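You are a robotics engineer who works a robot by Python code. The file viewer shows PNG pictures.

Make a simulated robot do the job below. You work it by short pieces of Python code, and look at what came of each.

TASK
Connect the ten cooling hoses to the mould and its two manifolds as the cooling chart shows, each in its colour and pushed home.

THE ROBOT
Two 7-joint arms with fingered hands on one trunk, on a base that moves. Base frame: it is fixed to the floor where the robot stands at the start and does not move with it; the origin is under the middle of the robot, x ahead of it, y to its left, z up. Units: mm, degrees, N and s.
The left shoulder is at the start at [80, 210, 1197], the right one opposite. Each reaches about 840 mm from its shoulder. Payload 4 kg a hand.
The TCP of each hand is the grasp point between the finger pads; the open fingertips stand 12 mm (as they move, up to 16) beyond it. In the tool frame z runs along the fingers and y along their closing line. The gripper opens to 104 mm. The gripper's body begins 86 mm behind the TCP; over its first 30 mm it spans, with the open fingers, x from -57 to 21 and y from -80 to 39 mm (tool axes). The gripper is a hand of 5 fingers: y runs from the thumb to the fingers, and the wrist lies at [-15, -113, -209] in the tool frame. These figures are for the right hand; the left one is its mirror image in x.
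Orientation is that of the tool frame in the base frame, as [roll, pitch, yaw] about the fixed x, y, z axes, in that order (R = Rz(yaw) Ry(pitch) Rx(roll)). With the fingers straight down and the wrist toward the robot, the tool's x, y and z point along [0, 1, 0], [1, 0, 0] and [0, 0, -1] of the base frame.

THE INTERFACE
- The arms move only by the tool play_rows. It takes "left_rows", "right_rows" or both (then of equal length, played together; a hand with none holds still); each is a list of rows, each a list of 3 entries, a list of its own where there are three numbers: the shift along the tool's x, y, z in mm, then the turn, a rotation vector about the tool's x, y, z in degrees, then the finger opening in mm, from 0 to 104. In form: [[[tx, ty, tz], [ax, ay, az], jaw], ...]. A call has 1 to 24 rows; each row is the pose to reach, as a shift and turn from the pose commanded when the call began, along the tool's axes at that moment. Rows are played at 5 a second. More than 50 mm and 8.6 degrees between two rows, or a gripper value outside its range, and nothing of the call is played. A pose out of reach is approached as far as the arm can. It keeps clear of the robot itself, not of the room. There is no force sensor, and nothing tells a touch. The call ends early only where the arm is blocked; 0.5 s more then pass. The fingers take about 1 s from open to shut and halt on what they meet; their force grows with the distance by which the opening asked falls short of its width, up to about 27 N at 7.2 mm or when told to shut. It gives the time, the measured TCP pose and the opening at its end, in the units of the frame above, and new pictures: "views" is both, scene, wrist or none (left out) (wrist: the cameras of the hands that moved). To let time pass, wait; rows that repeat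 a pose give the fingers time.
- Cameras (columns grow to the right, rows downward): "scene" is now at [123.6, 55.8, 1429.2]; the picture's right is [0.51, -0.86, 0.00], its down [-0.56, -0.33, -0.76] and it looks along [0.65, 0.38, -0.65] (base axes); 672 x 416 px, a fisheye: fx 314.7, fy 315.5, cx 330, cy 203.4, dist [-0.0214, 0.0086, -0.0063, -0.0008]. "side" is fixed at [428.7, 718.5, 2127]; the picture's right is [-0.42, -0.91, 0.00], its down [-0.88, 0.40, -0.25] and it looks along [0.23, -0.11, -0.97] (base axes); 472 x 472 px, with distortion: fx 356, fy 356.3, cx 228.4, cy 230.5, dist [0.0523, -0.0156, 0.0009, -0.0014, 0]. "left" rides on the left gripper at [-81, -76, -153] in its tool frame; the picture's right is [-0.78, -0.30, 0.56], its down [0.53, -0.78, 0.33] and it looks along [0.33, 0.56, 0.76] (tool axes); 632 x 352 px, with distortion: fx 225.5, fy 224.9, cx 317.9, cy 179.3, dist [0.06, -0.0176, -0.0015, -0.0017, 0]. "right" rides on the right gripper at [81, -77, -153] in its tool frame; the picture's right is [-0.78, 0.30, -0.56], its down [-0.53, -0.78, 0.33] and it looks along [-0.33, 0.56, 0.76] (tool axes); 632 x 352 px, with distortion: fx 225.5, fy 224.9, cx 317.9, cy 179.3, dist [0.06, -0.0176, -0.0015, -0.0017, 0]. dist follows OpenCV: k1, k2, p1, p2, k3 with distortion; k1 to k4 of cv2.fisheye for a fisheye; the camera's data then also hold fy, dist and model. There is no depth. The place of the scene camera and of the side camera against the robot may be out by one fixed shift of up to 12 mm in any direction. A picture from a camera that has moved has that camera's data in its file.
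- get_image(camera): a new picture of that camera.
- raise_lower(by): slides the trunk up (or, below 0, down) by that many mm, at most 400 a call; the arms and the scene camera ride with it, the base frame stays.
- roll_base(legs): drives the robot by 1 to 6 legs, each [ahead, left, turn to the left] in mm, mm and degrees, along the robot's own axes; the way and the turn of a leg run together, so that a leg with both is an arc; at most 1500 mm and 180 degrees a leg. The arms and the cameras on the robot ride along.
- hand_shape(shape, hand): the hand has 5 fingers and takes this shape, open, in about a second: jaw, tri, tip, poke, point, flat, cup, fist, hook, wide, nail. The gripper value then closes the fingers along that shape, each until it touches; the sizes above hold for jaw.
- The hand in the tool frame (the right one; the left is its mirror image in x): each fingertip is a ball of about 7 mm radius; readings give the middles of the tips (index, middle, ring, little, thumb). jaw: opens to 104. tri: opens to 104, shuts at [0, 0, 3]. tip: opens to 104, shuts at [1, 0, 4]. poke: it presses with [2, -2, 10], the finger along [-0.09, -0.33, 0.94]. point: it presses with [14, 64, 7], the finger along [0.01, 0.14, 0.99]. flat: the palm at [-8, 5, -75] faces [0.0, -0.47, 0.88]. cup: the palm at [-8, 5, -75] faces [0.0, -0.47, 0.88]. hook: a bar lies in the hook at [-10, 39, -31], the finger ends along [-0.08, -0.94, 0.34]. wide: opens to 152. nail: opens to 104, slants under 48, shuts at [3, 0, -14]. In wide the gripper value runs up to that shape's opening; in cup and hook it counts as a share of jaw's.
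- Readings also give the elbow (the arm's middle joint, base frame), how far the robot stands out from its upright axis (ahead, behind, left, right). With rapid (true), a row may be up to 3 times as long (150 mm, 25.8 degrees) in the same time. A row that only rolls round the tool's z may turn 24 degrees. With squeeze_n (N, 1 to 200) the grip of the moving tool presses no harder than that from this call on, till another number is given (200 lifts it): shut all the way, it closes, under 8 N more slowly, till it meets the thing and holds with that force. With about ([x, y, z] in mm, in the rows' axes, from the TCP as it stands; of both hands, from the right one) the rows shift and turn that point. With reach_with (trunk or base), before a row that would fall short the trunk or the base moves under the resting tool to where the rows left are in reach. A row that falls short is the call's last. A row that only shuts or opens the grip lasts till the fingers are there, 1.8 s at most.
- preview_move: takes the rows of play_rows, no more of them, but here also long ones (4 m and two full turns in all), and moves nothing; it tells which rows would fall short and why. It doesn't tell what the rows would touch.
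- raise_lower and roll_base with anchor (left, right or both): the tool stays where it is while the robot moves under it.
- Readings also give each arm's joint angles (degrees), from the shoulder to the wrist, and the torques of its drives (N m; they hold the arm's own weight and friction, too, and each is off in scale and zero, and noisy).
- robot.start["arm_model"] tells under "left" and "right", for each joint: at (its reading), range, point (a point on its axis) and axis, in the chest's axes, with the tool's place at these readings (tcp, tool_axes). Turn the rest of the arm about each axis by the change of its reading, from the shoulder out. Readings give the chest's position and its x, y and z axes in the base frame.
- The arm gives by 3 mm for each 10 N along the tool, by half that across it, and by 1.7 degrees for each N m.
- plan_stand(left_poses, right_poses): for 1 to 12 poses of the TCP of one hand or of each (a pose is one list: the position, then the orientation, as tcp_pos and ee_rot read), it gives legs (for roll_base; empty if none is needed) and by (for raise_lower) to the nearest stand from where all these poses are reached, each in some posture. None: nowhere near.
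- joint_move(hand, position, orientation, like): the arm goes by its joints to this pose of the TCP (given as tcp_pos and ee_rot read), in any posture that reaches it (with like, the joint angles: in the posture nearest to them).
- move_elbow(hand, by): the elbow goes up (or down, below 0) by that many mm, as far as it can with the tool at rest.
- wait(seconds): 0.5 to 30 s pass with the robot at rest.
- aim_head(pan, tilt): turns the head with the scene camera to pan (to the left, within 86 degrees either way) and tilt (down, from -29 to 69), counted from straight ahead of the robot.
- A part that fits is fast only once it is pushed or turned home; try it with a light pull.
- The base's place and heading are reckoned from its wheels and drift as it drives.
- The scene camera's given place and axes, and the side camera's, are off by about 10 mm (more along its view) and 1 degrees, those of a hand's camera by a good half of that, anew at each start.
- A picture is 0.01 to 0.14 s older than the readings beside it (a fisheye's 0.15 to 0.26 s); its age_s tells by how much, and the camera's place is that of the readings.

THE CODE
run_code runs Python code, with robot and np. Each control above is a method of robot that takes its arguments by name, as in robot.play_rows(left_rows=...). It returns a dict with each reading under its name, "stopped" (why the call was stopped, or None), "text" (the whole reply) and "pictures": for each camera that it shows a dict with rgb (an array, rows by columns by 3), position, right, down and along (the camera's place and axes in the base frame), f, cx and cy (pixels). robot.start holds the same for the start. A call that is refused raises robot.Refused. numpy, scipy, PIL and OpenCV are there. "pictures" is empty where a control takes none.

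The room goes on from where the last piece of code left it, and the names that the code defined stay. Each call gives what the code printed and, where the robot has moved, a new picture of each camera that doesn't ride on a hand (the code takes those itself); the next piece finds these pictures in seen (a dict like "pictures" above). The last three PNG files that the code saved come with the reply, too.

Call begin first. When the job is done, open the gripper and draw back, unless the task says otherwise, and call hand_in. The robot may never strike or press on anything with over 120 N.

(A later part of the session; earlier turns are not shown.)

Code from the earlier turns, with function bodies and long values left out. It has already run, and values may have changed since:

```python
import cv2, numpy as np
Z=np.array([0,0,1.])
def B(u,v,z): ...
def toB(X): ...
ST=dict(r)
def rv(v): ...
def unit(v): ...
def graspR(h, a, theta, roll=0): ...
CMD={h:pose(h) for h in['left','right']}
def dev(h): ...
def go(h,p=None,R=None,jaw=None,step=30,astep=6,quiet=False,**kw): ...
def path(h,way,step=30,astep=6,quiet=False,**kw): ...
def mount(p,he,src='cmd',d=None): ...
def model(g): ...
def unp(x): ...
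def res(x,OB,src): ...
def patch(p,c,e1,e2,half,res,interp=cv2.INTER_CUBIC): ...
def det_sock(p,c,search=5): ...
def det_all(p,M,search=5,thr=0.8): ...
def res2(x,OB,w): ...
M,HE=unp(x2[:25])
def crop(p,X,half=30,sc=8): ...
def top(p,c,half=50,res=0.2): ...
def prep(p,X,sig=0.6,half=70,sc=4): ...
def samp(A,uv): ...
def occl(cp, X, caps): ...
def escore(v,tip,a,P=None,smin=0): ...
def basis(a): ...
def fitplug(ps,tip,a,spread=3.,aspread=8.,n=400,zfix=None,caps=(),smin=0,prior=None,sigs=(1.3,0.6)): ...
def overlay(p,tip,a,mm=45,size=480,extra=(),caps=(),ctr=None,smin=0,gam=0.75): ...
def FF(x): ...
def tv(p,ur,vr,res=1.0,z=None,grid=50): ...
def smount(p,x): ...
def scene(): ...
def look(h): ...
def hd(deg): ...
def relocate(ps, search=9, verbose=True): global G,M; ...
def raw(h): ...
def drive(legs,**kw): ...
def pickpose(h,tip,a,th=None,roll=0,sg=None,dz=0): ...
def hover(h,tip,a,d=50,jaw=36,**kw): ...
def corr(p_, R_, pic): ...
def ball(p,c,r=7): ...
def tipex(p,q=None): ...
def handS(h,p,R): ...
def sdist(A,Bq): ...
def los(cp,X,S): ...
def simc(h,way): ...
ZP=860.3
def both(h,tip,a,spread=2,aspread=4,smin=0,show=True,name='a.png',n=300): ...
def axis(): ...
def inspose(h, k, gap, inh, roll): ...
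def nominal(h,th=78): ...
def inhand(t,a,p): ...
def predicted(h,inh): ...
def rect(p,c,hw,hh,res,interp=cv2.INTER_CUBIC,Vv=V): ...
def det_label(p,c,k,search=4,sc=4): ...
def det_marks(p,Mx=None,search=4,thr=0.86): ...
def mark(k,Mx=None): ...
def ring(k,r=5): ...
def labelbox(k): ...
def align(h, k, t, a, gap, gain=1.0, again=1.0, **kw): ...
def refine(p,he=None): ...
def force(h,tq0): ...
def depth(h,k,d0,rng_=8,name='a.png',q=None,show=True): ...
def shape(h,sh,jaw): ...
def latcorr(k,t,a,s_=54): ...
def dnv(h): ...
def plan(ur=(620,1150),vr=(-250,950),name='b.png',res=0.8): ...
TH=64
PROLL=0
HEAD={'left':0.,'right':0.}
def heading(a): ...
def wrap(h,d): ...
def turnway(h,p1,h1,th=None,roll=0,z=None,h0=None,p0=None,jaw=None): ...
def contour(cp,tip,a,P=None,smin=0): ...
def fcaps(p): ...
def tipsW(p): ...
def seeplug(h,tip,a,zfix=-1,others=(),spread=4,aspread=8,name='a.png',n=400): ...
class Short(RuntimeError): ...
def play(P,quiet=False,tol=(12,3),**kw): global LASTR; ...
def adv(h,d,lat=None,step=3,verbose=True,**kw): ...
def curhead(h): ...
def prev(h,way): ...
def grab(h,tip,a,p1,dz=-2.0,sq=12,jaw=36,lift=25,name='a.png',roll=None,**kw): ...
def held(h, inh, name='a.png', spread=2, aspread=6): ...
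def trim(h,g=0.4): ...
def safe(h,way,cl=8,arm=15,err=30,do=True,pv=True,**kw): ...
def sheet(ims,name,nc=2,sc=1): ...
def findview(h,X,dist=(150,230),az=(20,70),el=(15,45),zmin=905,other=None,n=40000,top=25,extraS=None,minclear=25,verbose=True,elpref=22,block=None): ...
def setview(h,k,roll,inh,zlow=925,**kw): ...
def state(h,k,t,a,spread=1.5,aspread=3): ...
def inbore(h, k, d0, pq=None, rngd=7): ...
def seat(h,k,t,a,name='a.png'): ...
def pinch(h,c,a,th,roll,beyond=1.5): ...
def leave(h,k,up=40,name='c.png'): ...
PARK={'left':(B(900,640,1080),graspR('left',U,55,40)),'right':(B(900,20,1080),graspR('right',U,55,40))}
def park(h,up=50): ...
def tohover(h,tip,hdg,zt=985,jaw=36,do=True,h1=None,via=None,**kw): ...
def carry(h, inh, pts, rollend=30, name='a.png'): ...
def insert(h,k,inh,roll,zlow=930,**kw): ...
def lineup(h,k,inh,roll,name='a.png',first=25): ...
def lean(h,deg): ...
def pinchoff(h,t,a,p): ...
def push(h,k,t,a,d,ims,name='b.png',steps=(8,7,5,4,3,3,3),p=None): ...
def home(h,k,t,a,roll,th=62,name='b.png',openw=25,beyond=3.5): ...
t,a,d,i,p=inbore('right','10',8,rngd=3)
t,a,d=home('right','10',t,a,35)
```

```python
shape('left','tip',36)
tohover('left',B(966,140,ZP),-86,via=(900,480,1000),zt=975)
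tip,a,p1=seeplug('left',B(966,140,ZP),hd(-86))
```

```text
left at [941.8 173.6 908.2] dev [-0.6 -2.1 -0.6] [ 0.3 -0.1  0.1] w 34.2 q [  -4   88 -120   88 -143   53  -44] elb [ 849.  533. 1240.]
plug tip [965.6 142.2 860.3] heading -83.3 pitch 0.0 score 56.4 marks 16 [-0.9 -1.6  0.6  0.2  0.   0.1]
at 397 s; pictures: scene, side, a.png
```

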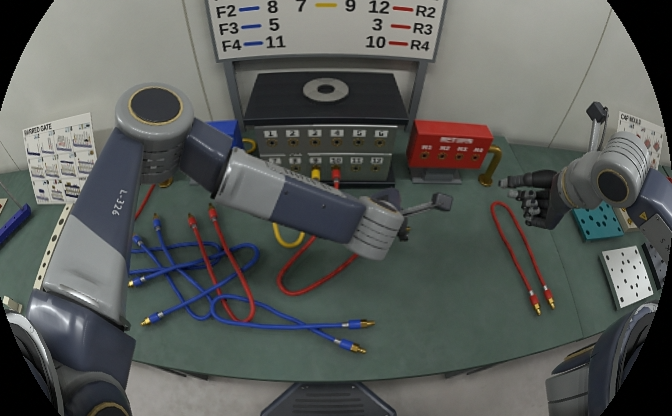

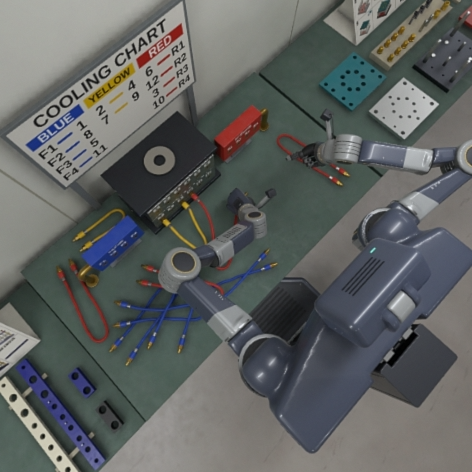

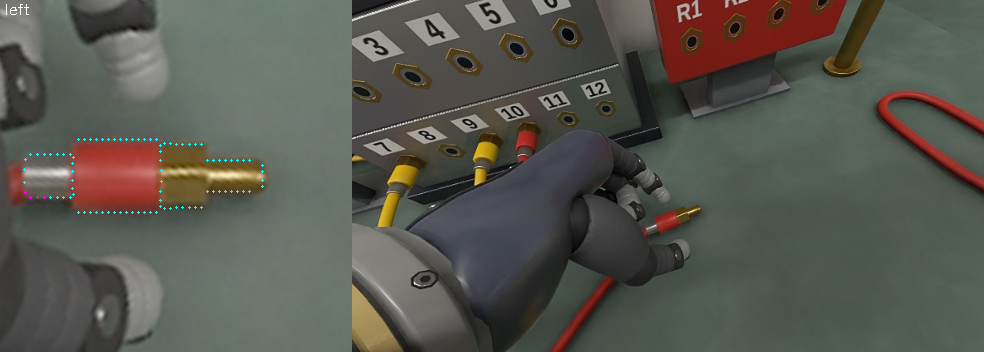

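```python
INH=grab('left',tip,a,p1,name='a.png',lift=15)
def place(h,pts,jaw=34):
    # pts: list of (u,v,z,heading) for the tool; then down onto the bench and open
    way=[];p0=CMD[h][0];h0=HEAD[h]
    for (u,v,z,hh) in pts:
        way+=turnway(h,B(u,v,z),hh,p0=p0,h0=h0);p0=B(u,v,z);h0=hh
    safe(h,way,step=22,astep=5,quiet=True,cl=2);HEAD[h]=h0
    go(h,np.r_[p0[:2],ZP+2.5],step=10,quiet=True);go(h,jaw=jaw,quiet=True);go(h,CMD[h][0]+Z*45,step=15,quiet=True)
HEAD['left']=-83
place('left',[(880,110,885,-60)])
safe('left',[(B(880,300,990),graspR('left',hd(-30),TH,10),None),(*PARK['left'],None)],step=40,astep=7,quiet=True);HEAD['left']=0
sc_=plan(res=1.0)
```

```text
width 23.6 11.3 dev [-0.4 -0.2  0.9] [[-0.6, 12.3, 4.7], [0.2, -16.6, 2.7]]
held c [-1.1 -2.6  4.4] theta 59.7 yaw -2.4 sc 42 w 11.3
at 410 s; pictures: scene, side, a.png, b.png
```

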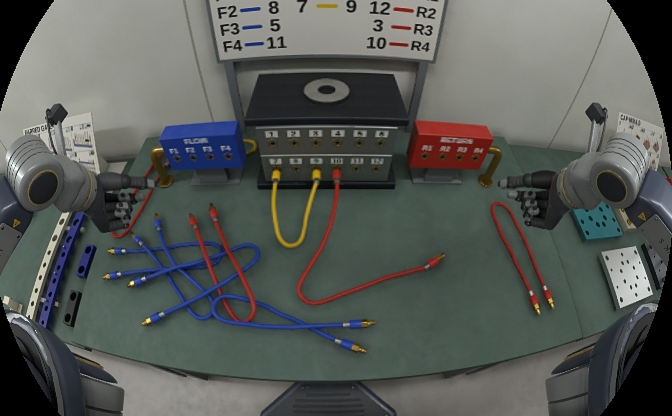

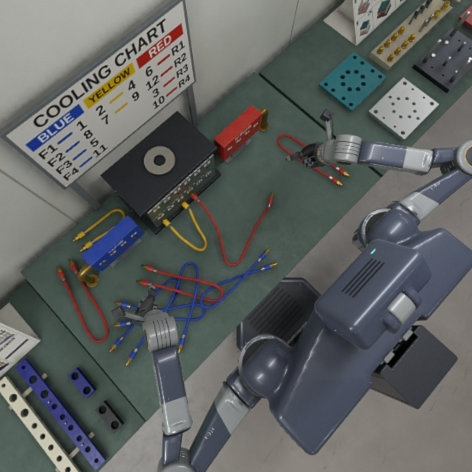

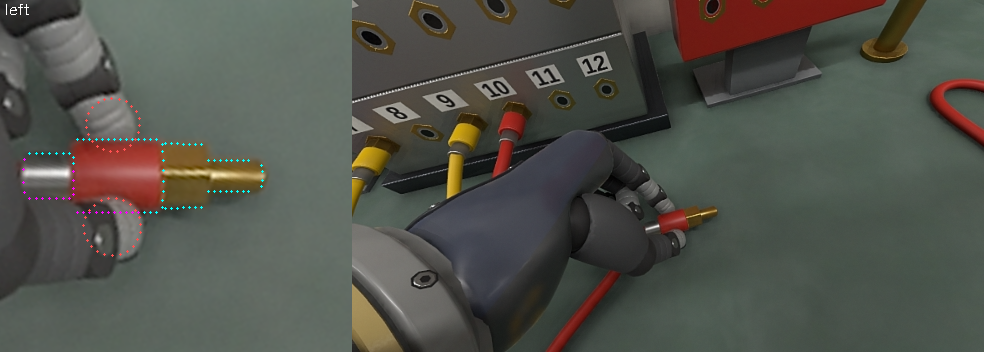

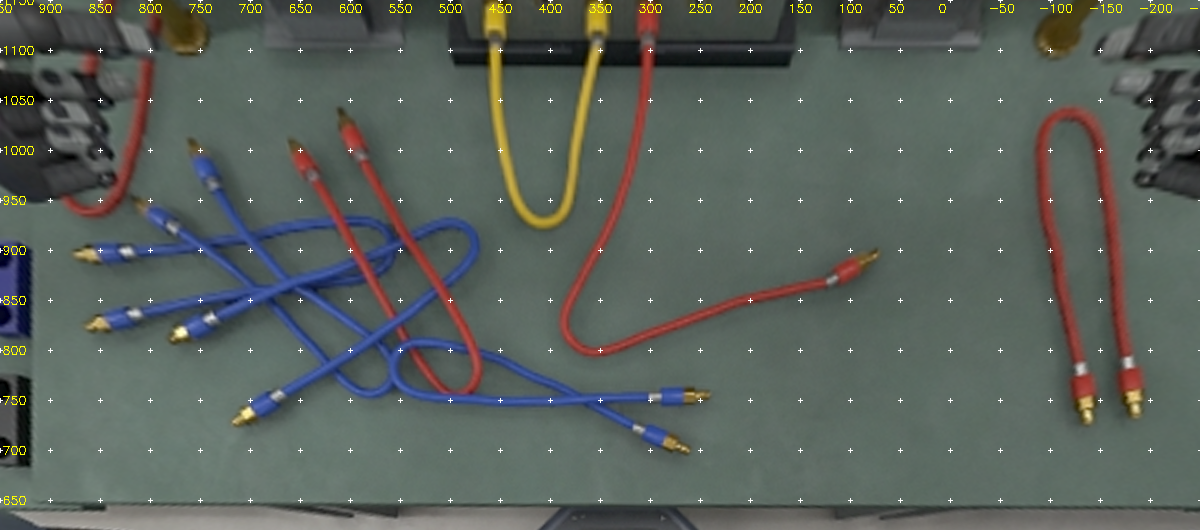

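```python
TH=58;SG=39.5
def shut(h,sq):
    p,R=CMD[h];play({h:[(p,R,0)]},quiet=True,squeeze_n=sq);play({h:[(p,R,0)]*3},quiet=True)
def grab(h,tip,a,p1,dz=-2.6,sq=14,jaw=36,lift=25,name='b.png',roll=None,**kw):
    roll=PROLL if roll is None else roll
    assert np.linalg.norm(p1['d'][:3])<6
    p,R=corr(*pickpose(h,tip,a,roll=roll,dz=dz,**kw),p1);p=p+R[:,1]*1.5
    path(h,[(p+Z*26,R,jaw)],quiet=True,step=15);go(h,p,R,step=9,quiet=True)
    shut(h,sq);w0=ST[h+'_gripper_width'];d0=dev(h)[0];HEAD[h]=HEAD[h]+(heading(a)-HEAD[h]+180)%360-180
    go(h,CMD[h][0]+Z*lift,step=9,quiet=True)
    T=np.array(ST[h+'_fingertips'])[[0,4]];print('width',w0,ST[h+'_gripper_width'],'dev',d0,T.tolist())
    inh=held(h,(np.array([0,-2,2.5])+(CMD[h][1].T@a)*SG,CMD[h][1].T@a),name)
    if max(ST[h+'_gripper_width'],np.linalg.norm(T[0]-T[1])-14)<8: raise RuntimeError('poor grip')
    return inh
tohover('right',B(896,72,ZP),-60,via=(920,30,990),zt=970)
tip,a,p1=seeplug('right',B(896,72,ZP),hd(-60))
INH=grab('right',tip,a,p1)
INH=carry('right',INH,[(900,70,950,-45),(985,-20,975,0)],30,'c.png')
```

```text
right at [892.2 121.4 907.8] dev [-0.3 -0.6 -0.2] [0.2 0.1 0.2] w 34.3 q [   9   90 -126   77  -80  102   46] elb [ 841.   53. 1254.]
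plug tip [900.8  74.9 860.3] heading -61.2 pitch 0.0 score 51.4 marks 0 [-0.  -0.2 -0.1  0.   0.1  0.1]
width 14.0 12.9 dev [-0.7  0.8  1.3] [[1.2, 11.0, 4.1], [0.3, -17.4, 2.7]]
held c [ 2.9 -3.7  5.6] theta 59.5 yaw -0.5 sc 42 w 12.9
right at [984.3 -20.2 975.6] dev [-0.7 -0.2  0.6] [-0.1 -0.   0.3] w 11.8 q [  70   99 -109  104 -113   56  -28] elb [ 630. -165. 1285.]
held c [ 2.9 -3.1  6.4] theta 59.5 yaw -0.2 sc 43 w 11.8
at 425 s; pictures: scene, side, a.png, b.png, c.png
```

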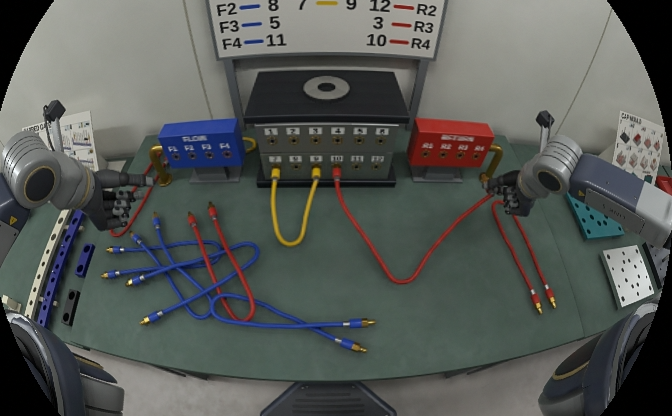

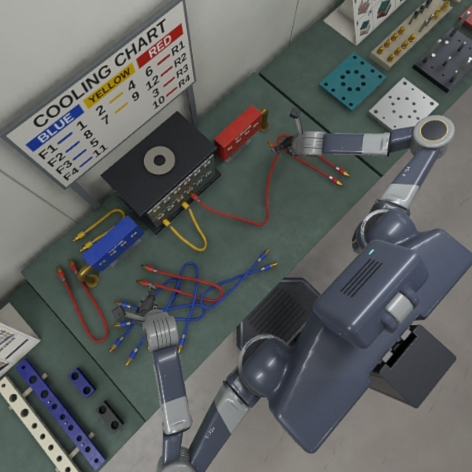

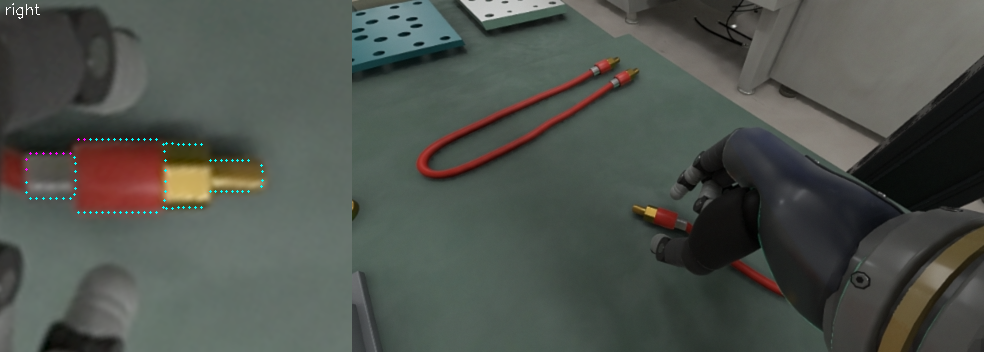

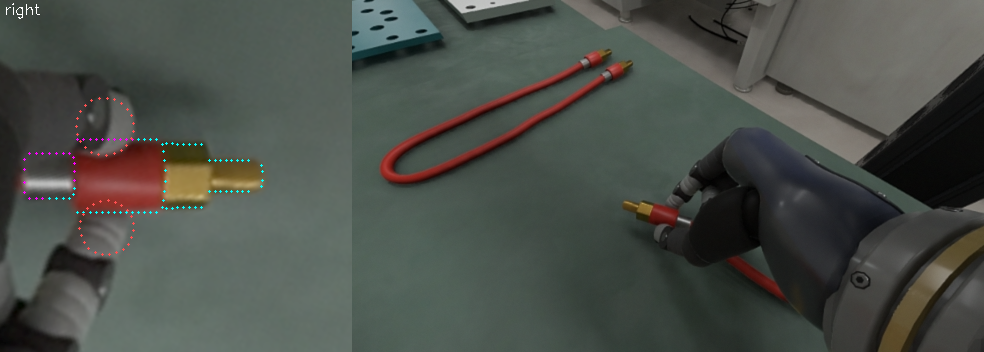

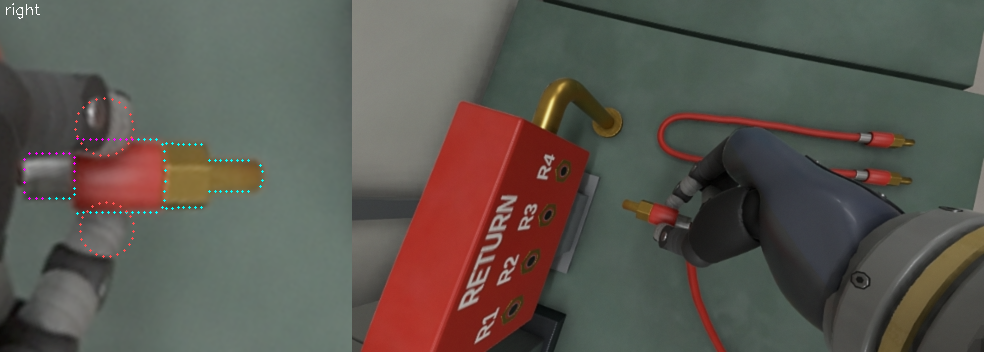

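```python
def handtheta(h,R=None): return np.degrees(np.arccos((CMD[h][1] if R is None else R)[:,2]@axis()))
def align(h,k,t,a,gap,gain=1.0,again=1.0,thmax=73,**kw):
    A=axis();p0,R0=CMD[h];w=np.degrees(np.cross(a,A))*again;y=R0[:,1];wy=w@y
    for f in(1,0.75,0.5,0.25,0):
        dR=rv(w-y*wy*(1-f))
        if handtheta(h,dR@R0)<max(thmax,handtheta(h)+0.2): break
    e=M[k]-A*gap-t;el=e-A*(e@A);tn=t+A*(e@A)+gain*el
    go(h,tn+dR@(p0-t),dR@R0,quiet=True,**{**dict(step=8,astep=2),**kw});return tn,dR@a
def lineup(h,k,inh,roll,name='a.png',first=28,move=True):
    A=axis()
    if move: pp,R=inspose(h,k,first,inh,roll);safe(h,[(pp,R,None)],cl=4,step=15,astep=4,quiet=True)
    t,a,p,q,i0=both(h,*predicted(h,inh),spread=3,aspread=8,show=False,n=500);print('   rel',toB(t-M[k]),len(p['ob']),len(q['ob']))
    ok=False
    for it,(gap,ag) in enumerate(((16,1),(5,0.6),(4,0),(4,0))):
        t,a=align(h,k,t,a,gap,gain=1.0 if it<2 else 0.7,again=ag)
        t,a,p,q,i1=both(h,t,a,spread=1.5 if it==0 else 1,aspread=3,show=False,n=150);e=t-M[k];el=np.linalg.norm(e-A*(e@A));an=np.degrees(np.arccos(min(1,a@A)))
        print('   rel',toB(e),len(p['ob']),len(q['ob']))
        if it>0 and el<0.9: ok=True;break
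    ex=[(ring(k),(0,255,0))]
    sheet([overlay(z,t,a,mm=42,size=352,ctr=M[k]-A*20,extra=ex,caps=fcaps(p)) for z in(p,q)]+[q['rgb']],name,3)
    if (not ok and el>1.4) or an>7 or len(q['ob'])<2: raise RuntimeError('not lined up')
    return t,a
def seat(h,k,t,a,name='b.png'):
    A=axis();d=(t-M[k])@A;l=M[k]-t;l-=A*(l@A);ims=[]
    adv(h,6-d,l*0.5,verbose=False);t,a,d,i,p=inbore(h,k,4);ims+=i
    if d<1.5: sheet(ims,name,6);raise RuntimeError('not entering')
    for st in(5,4,3):
        adv(h,st,np.clip(latcorr(k,t,a,39)*0.6,-2,2),verbose=False);t,a,d,i,p=inbore(h,k,6.5,rngd=5);ims+=i
        s_,be,yo,gp=pinchoff(h,t,a,p)
        if d>7.2 or be<-5.5 or s_<28: break
    print('     grip s %.1f beyond %.1f'%(s_,be))
    sheet(ims[-6:],name,6)
    if d<5.5: raise RuntimeError('not seated')
    return t,a,d,p
def findview_fix(): pass
setview('right','R4',30,INH,zlow=935)
t,a=lineup('right','R4',INH,30)
```

```text
view: tcp [1032.   54.  966.] cam [ 989.  164. 1114.] d 260 el 36 q [ -23.   76.  -90.   52. -138.   59.   24.] 13116 270
left at [1033.5   52.7  965.4] dev [ 1.4 -1.6 -0.3] [ 0.1 -0.   0.3] w 33.1 q [ -23   76  -90   53 -138   59   24] elb [ 825.  445. 1156.]
tip [1064.5  -28.   960.2] head -0.1 pitch -2.8 sc 43 | in hand c [ 3.2 -3.7  5.2] theta 56.8 yaw 1.0 w 11.8 t 431.9
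   rel [-30.6  -0.3  -0.8] 6 8
tip [1079.1  -27.8  960.8] head -0.5 pitch -0.9 sc 41 | in hand c [ 3.4 -4.   4.9] theta 56.2 yaw 1.7 w 11.8 t 432.7
   rel [-16.   -0.1  -0.2] 6 8
tip [1090.9  -27.4  961.1] head -0.1 pitch -0.2 sc 39 | in hand c [ 3.2 -3.7  5.3] theta 56.2 yaw 1.4 w 11.8 t 433.4
   rel [-4.2  0.3  0.1] 5 8
at 433 s; pictures: scene, side, a.png
```

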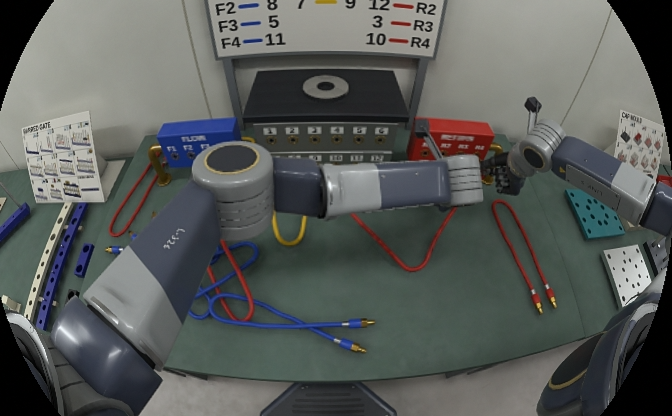

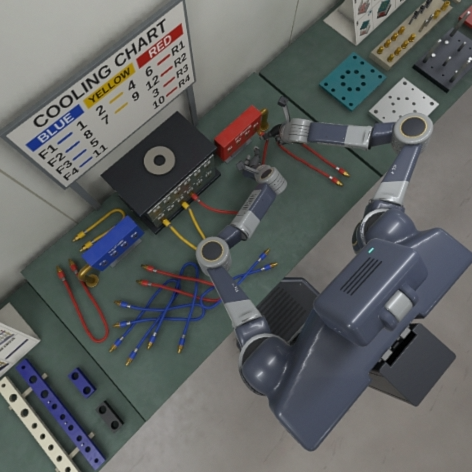

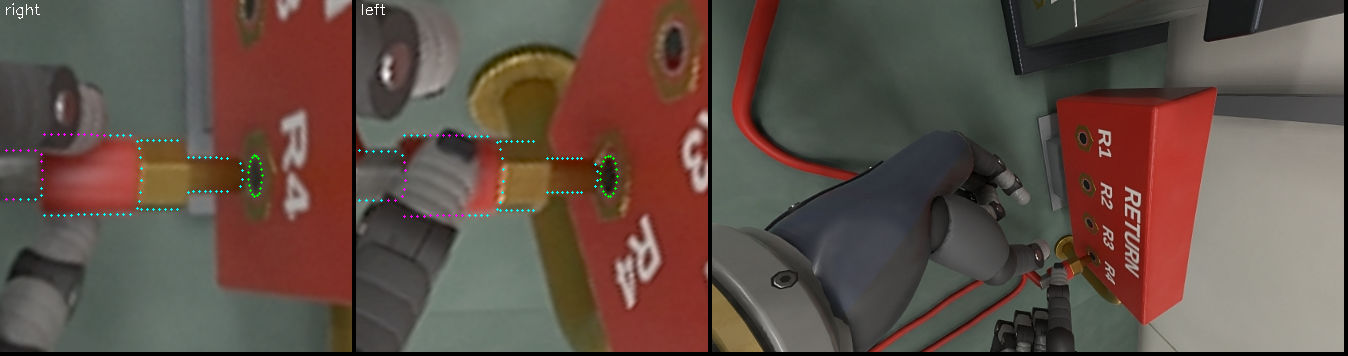

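```python
def finish(h,k,t,a,roll,**kw):
    t,a,d,p=seat(h,k,t,a,'a.png');t,a,d=home(h,k,t,a,roll,**kw);leave(h,k)
finish('right','R4',t,a,30)
```

```text
R4 depth 3.2 head -0.1 pitch -2.3 sc 0.41 marks 4 7 dev [-1.3 -0.1  1.4] w 13.8
  R4 depth 8.1 head 0.4 pitch 4.4 sc 0.44 marks 4 7 dev [-0.6 -2.   0.6] w 12.8
     grip s 39.0 beyond -2.2
  R4 depth 7.4 head -1.0 pitch 0.5 sc 0.60 marks 4 7 dev [-0.4 -0.4  2.4] w 24.1
  R4 depth 7.5 head -1.9 pitch -1.6 sc 0.61 marks 4 7 dev [-0.7 -2.6 -0.4] w 3.2
     pinch s 56.8 beyond 4.3 y 2.0 gap 7.1
  R4 depth 8.2 head 1.0 pitch 1.4 sc 0.60 marks 3 7 dev [-5.8 -2.   0.6] w 3.2
     pinch s 54.8 beyond 4.0 y 0.9 gap 5.6
  R4 depth 9.1 head 2.7 pitch 2.2 sc 0.62 marks 3 7 dev [-8.7 -3.3 -1.6] w 3.6
     pinch s 52.4 beyond 5.2 y 1.2 gap 5.5
  R4 depth 10.5 head 2.8 pitch 2.7 sc 0.61 marks 2 7 dev [-11.1  -3.5  -1.9] w 3.6
     pinch s 52.2 beyond 5.1 y 0.0 gap 6.3
  R4 depth 14.1 head 1.4 pitch 0.6 sc 0.55 marks 2 7 dev [-11.6  -4.4  -3.2] w 3.6
     pinch s 52.1 beyond 6.1 y 0.7 gap 6.2
  R4 depth 14.2 head 1.3 pitch 0.7 sc 0.54 marks 2 7 dev [-13.8  -4.   -2.9] w 3.6
  R4 depth 13.7 head -0.8 pitch -3.0 sc 0.57 marks 3 7 dev [ 3.7 -2.3 -1.3] w 3.4
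  pull [-10.9  -0.2  -0.6]
  R4 depth 13.7 head -1.3 pitch -3.1 sc 0.53 marks 3 7 dev [-0.1 -1.6 -0.3] w 26.4
at 450 s; pictures: scene, side, a.png, b.png, c.png
```

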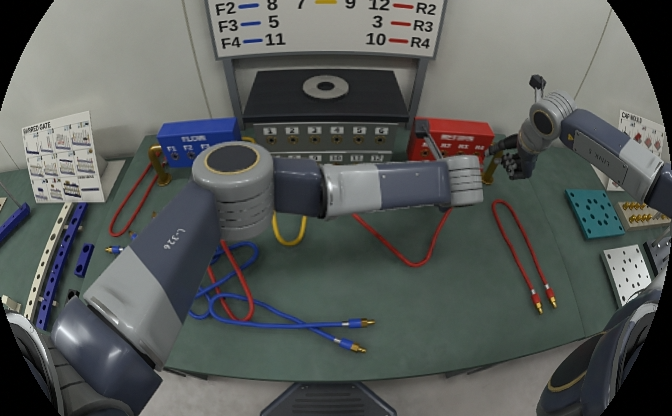

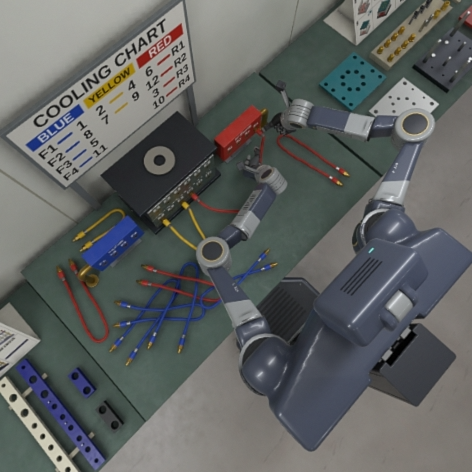

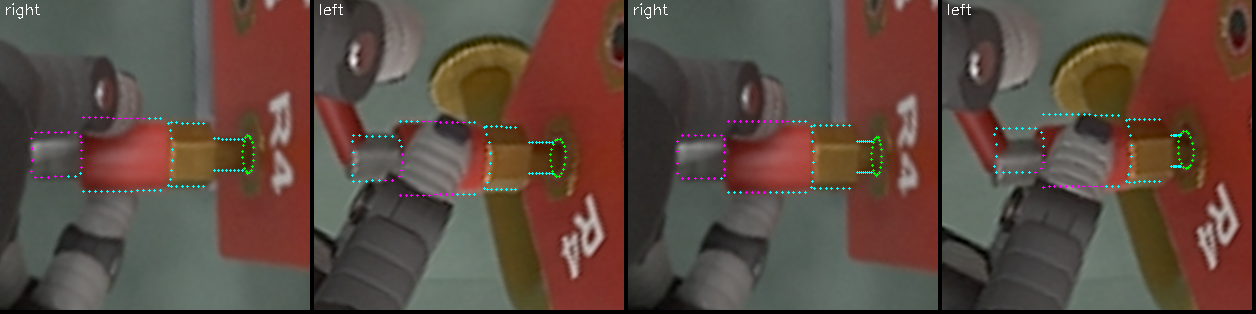

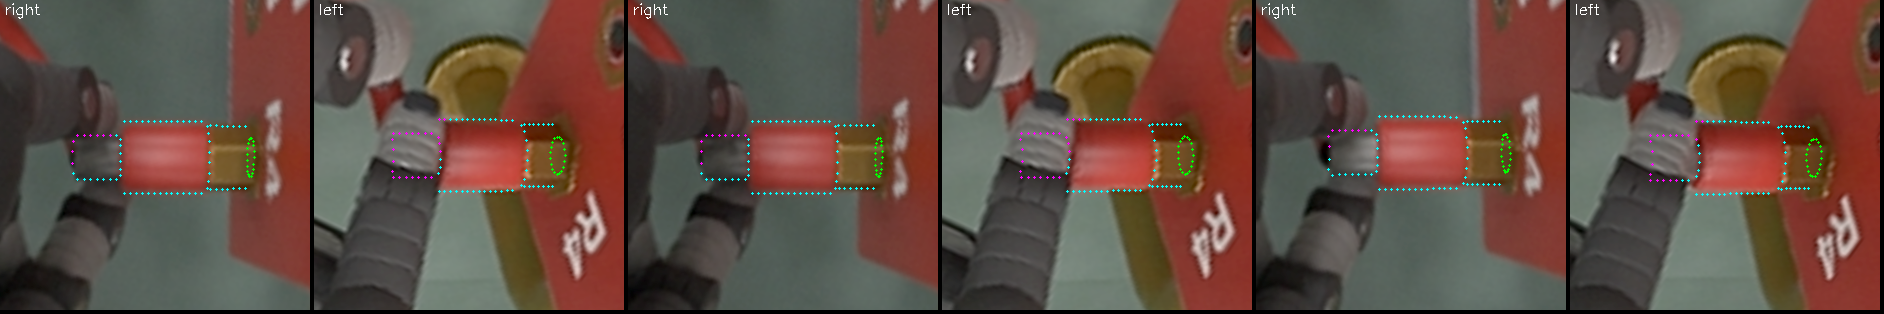

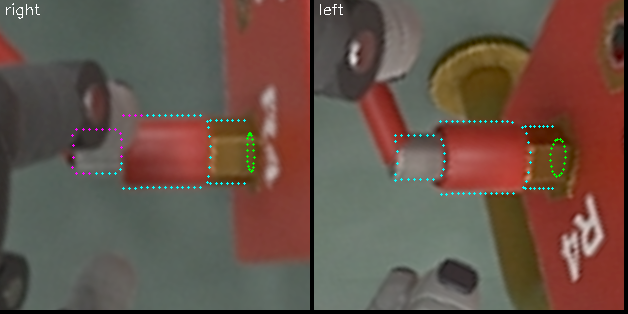

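```python
park('left')
tohover('right',B(756,240,ZP),-90,via=(930,20,1000),zt=970)
tip,a,p1=seeplug('right',B(756,240,ZP),hd(-90))
INH=grab('right',tip,a,p1)
INH=carry('right',INH,[(790,270,950,-80),(900,255,970,-30),(985,245,950,0)],35,'c.png')
```

```text
right at [776.7 285.5 907.6] dev [-1.3  0.5 -0.4] [-0.1  0.3  0.1] w 36.9 q [ -10   88 -121   69  -50   99   82] elb [ 846.  151. 1230.]
plug tip [758.5 242.4 860.3] heading -88.3 pitch 0.0 score 51.4 marks 0 [-0.5 -0.  -0.2 -0.1  0.1  0. ]
width 11.9 10.3 dev [ 0.7 -0.1  1.3] [[0.8, 12.0, 5.0], [1.8, -15.4, 2.4]]
held c [ 2.6 -2.4  5.9] theta 59.2 yaw -0.8 sc 38 w 10.3
right at [985.2 243.3 950.9] dev [ 0.2 -1.7  0.9] [0.  0.1 0.1] w 9.3 q [  23  105 -119  103 -110   62   17] elb [ 807.  -12. 1312.]
held c [ 3.1 -1.9  5.5] theta 71.8 yaw -0.4 sc 41 w 9.3
at 471 s; pictures: scene, side, a.png, b.png, c.png
```

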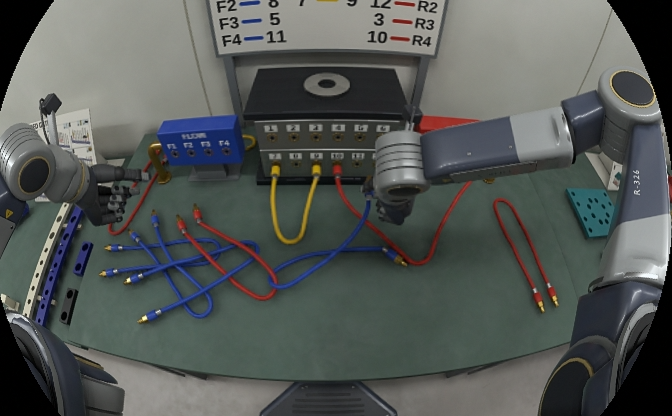

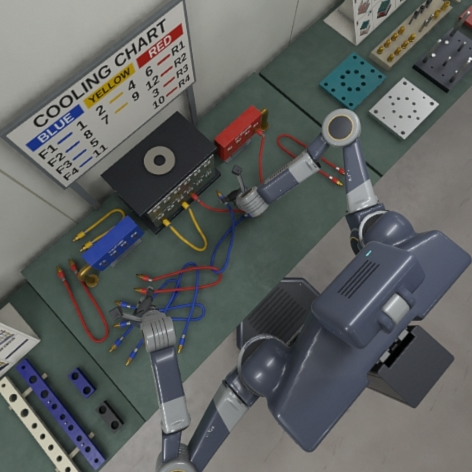

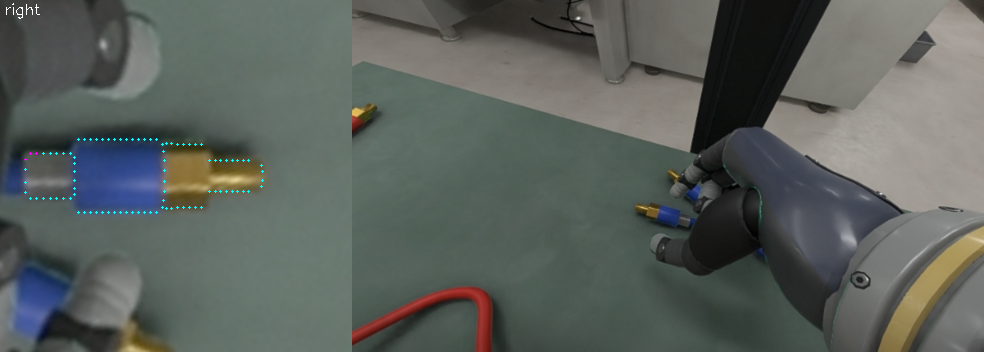

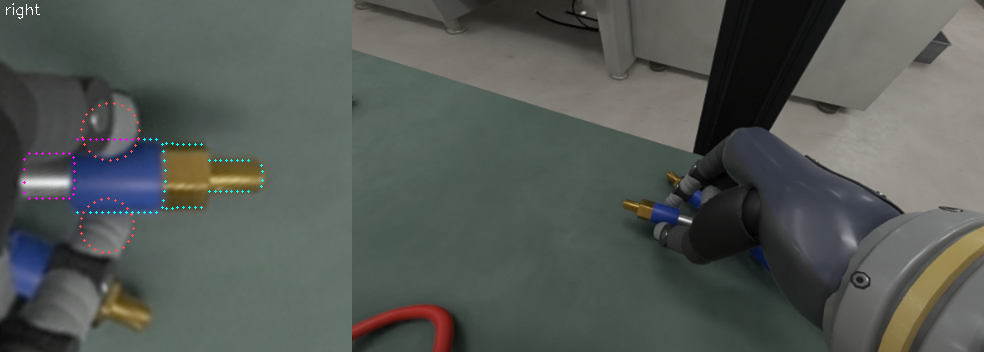

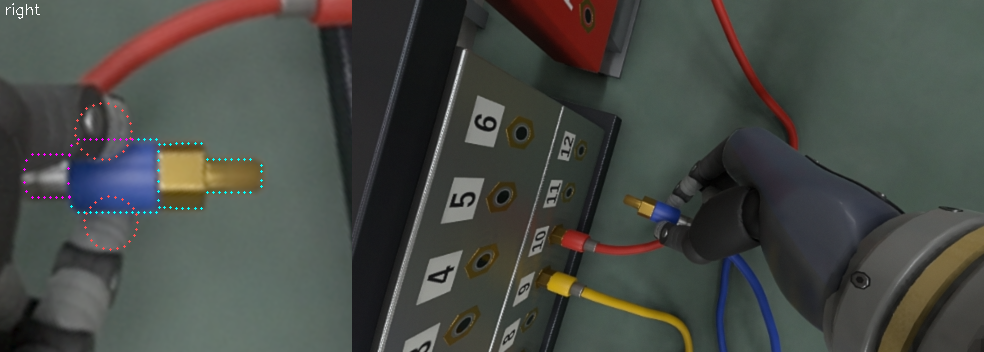

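```python
setview('right','11',35,INH,zlow=935)
t,a=lineup('right','11',INH,35)
```

```text
view: tcp [905. 305. 990.] cam [1003.  462. 1029.] d 244 el 28 q [ 48.  53. -85.  90. -70.  66. -57.] 5928 125
left at [906.7 306.3 990.8] dev [1.3 1.2 0.8] [-0.1  0.3 -0.2] w 33.1 q [ 48  53 -85  90 -70  66 -57] elb [ 691.  728. 1043.]
tip [1065.4  251.5  917.9] head -7.8 pitch 0.8 sc 41 | in hand c [ 3.8 -2.3  3.4] theta 77.0 yaw 5.3 w 9.3 t 475.7
   rel [-30.7  -7.5   1.5] 8 9
tip [1079.8  258.2  919.9] head -4.8 pitch 7.5 sc 40 | in hand c [ 3.6 -3.   3.2] theta 80.5 yaw 4.8 w 10.8 t 476.8
   rel [-16.3  -0.8   3.6] 8 9
tip [1090.9  259.8  914.6] head -4.1 pitch 5.5 sc 38 | in hand c [ 3.5 -3.   3.2] theta 78.5 yaw 4.8 w 10.8 t 478.2
   rel [-5.1  0.8 -1.8] 7 9
tip [1092.9  260.5  917.7] head -4.1 pitch 6.3 sc 39 | in hand c [ 3.6 -2.8  3.1] theta 79.2 yaw 4.2 w 10.8 t 478.7
   rel [-3.2  1.5  1.3] 7 9
tip [1092.8  258.6  916.8] head -4.5 pitch 6.2 sc 39 | in hand c [ 3.6 -2.9  2.9] theta 79.4 yaw 4.5 w 10.8 t 479.4
   rel [-3.2 -0.4  0.4] 7 9
Traceback (most recent call last):
  File "code83", line 3, in <module>
    t,a=lineup('right','11',INH,35)
        ~~~~~~^^^^^^^^^^^^^^^^^^^^^
  File "code80", line 22, in lineup
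    if (not ok and el>1.4) or an>7 or len(q['ob'])<2: raise RuntimeError('not lined up')
                                                      ^^^^^^^^^^^^^^^^^^^^^^^^^^^^^^^^^^
RuntimeError: not lined up
at 479 s; pictures: scene, side, a.png
```

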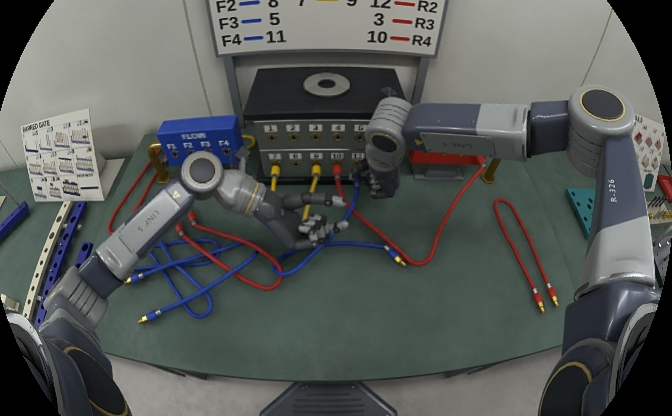

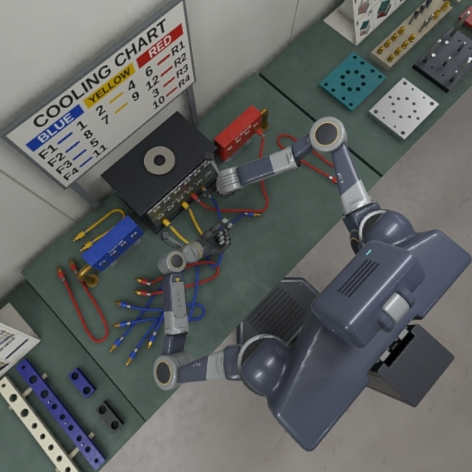

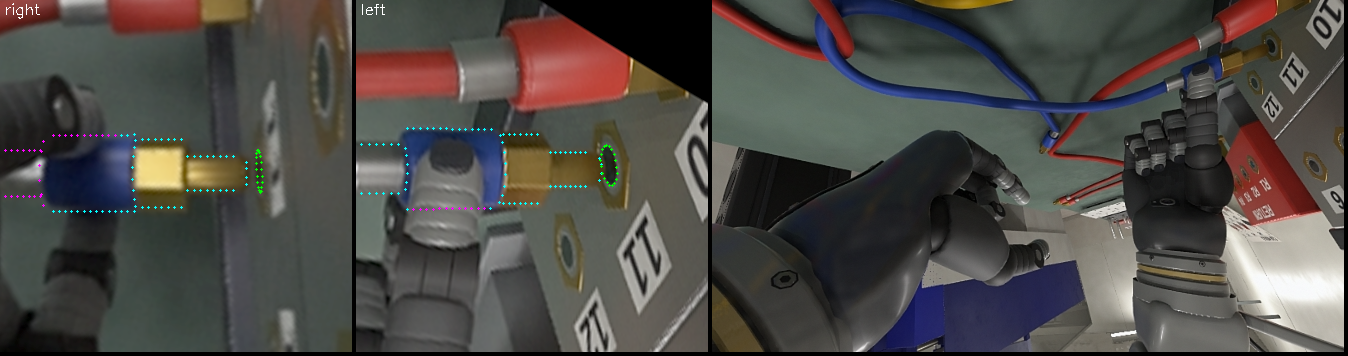

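```python
def seat(h,k,t,a,name='a.png'):
    A=axis();d=(t-M[k])@A;l=M[k]-t;l-=A*(l@A);ims=[]
    an=np.degrees(np.arccos(min(1,a@A)));d1=6 if an<4.5 else 4
    adv(h,d1-d,l*0.5,verbose=False);t,a,d,i,p=inbore(h,k,3.5);ims+=i
    if d<1.2: sheet(ims,name,6);raise RuntimeError('not entering')
    for st in((5,4,3) if d1==6 else(3,4,4,3)):
        adv(h,st,np.clip(latcorr(k,t,a,39)*0.7,-2.5,2.5),verbose=False);t,a,d,i,p=inbore(h,k,6.5,rngd=5);ims+=i
        s_,be,yo,gp=pinchoff(h,t,a,p)
        if d>7.2 or be<-5.5 or s_<28: break
    print('     grip s %.1f beyond %.1f'%(s_,be))
    sheet(ims[-6:],name,6)
    if d<5.5: raise RuntimeError('not seated')
    return t,a,d,p
t,a,p,q,_=both('right',*predicted('right',INH)[:0],M['11']+B(-3.2,-0.4,0.4),unit(axis()+B(0,-0.08,0.11)),spread=1,aspread=2,show=False)
t,a,d,p=seat('right','11',t,a)
```

```text
tip [1092.8  258.6  916.9] head -4.6 pitch 6.2 sc 39 | in hand c [ 3.6 -2.9  3.1] theta 79.5 yaw 4.6 w 10.8 t 479.4
  11 depth 2.2 head -5.6 pitch 6.6 sc 0.40 marks 6 8 dev [1.1 0.3 0.7] w 9.6
  11 depth 2.8 head -2.7 pitch 4.1 sc 0.41 marks 6 6 dev [-0.8  1.2 -0.9] w 10.9
  11 depth 4.4 head 2.9 pitch 3.8 sc 0.43 marks 4 6 dev [-1.9 -0.5 -1. ] w 9.4
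  11 depth 8.7 head 0.2 pitch 0.0 sc 0.42 marks 2 5 dev [-3.9 -1.8 -0.6] w 10.0
     grip s 34.1 beyond -0.3
at 483 s; pictures: scene, side, a.png
```

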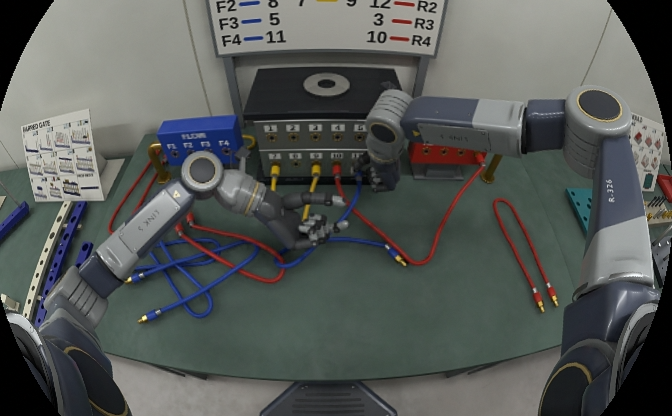

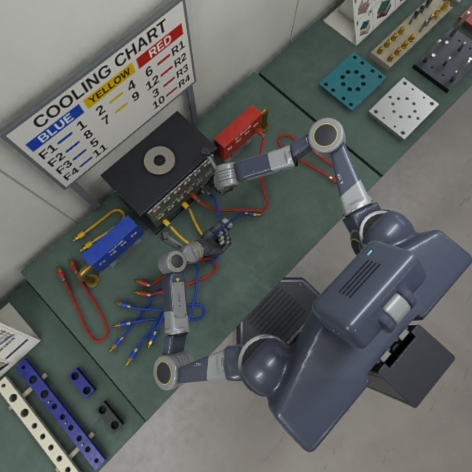

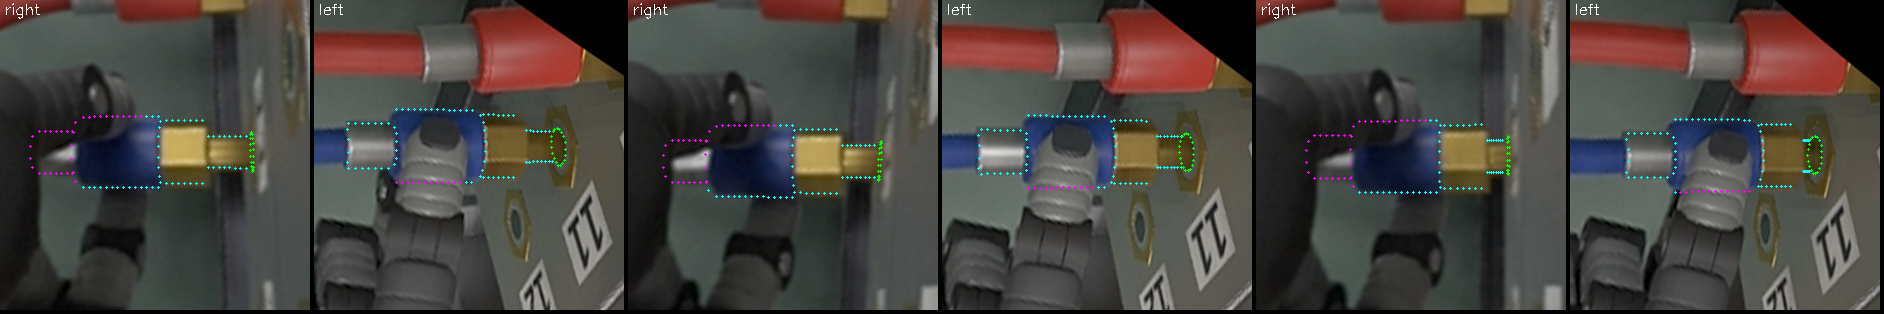

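```python
t,a,d=home('right','11',t,a,35);leave('right','11')
park('left');park('right');sc_=plan((680,1150),(100,900),name='a.png',res=0.55)
```

```text
11 depth 9.0 head -3.2 pitch -0.0 sc 0.56 marks 8 8 dev [ 1.1  0.8 -0.1] w 22.8
  11 depth 8.8 head -2.9 pitch -0.5 sc 0.56 marks 8 8 dev [ 0.9 -0.  -0.3] w 0.0
     pinch s 55.7 beyond 3.6 y 1.9 gap 6.3
  11 depth 9.0 head -0.7 pitch 0.8 sc 0.56 marks 7 8 dev [-3.6  0.2 -1.4] w 0.0
     pinch s 53.4 beyond 4.7 y 2.1 gap 5.3
  11 depth 10.1 head 2.4 pitch 1.4 sc 0.58 marks 7 8 dev [-7.5 -0.9  0.1] w 0.0
     pinch s 53.0 beyond 6.0 y 0.9 gap 5.3
  11 depth 14.3 head 2.3 pitch 1.0 sc 0.53 marks 7 8 dev [-8.  -1.7 -2.7] w 0.0
     pinch s 52.3 beyond 6.5 y 0.5 gap 5.3
  11 depth 14.4 head 1.5 pitch 1.3 sc 0.53 marks 7 8 dev [-9.  -0.4 -1.5] w 0.0
  11 depth 13.9 head 0.9 pitch -1.8 sc 0.52 marks 7 8 dev [ 4.7  0.2 -0.4] w 0.0
  pull [-10.3  -0.5  -0.8]
  11 depth 13.9 head -1.6 pitch -1.3 sc 0.50 marks 6 7 dev [ 2.2 -0.   1. ] w 26.9
at 504 s; pictures: scene, side, b.png, c.png, a.png
```

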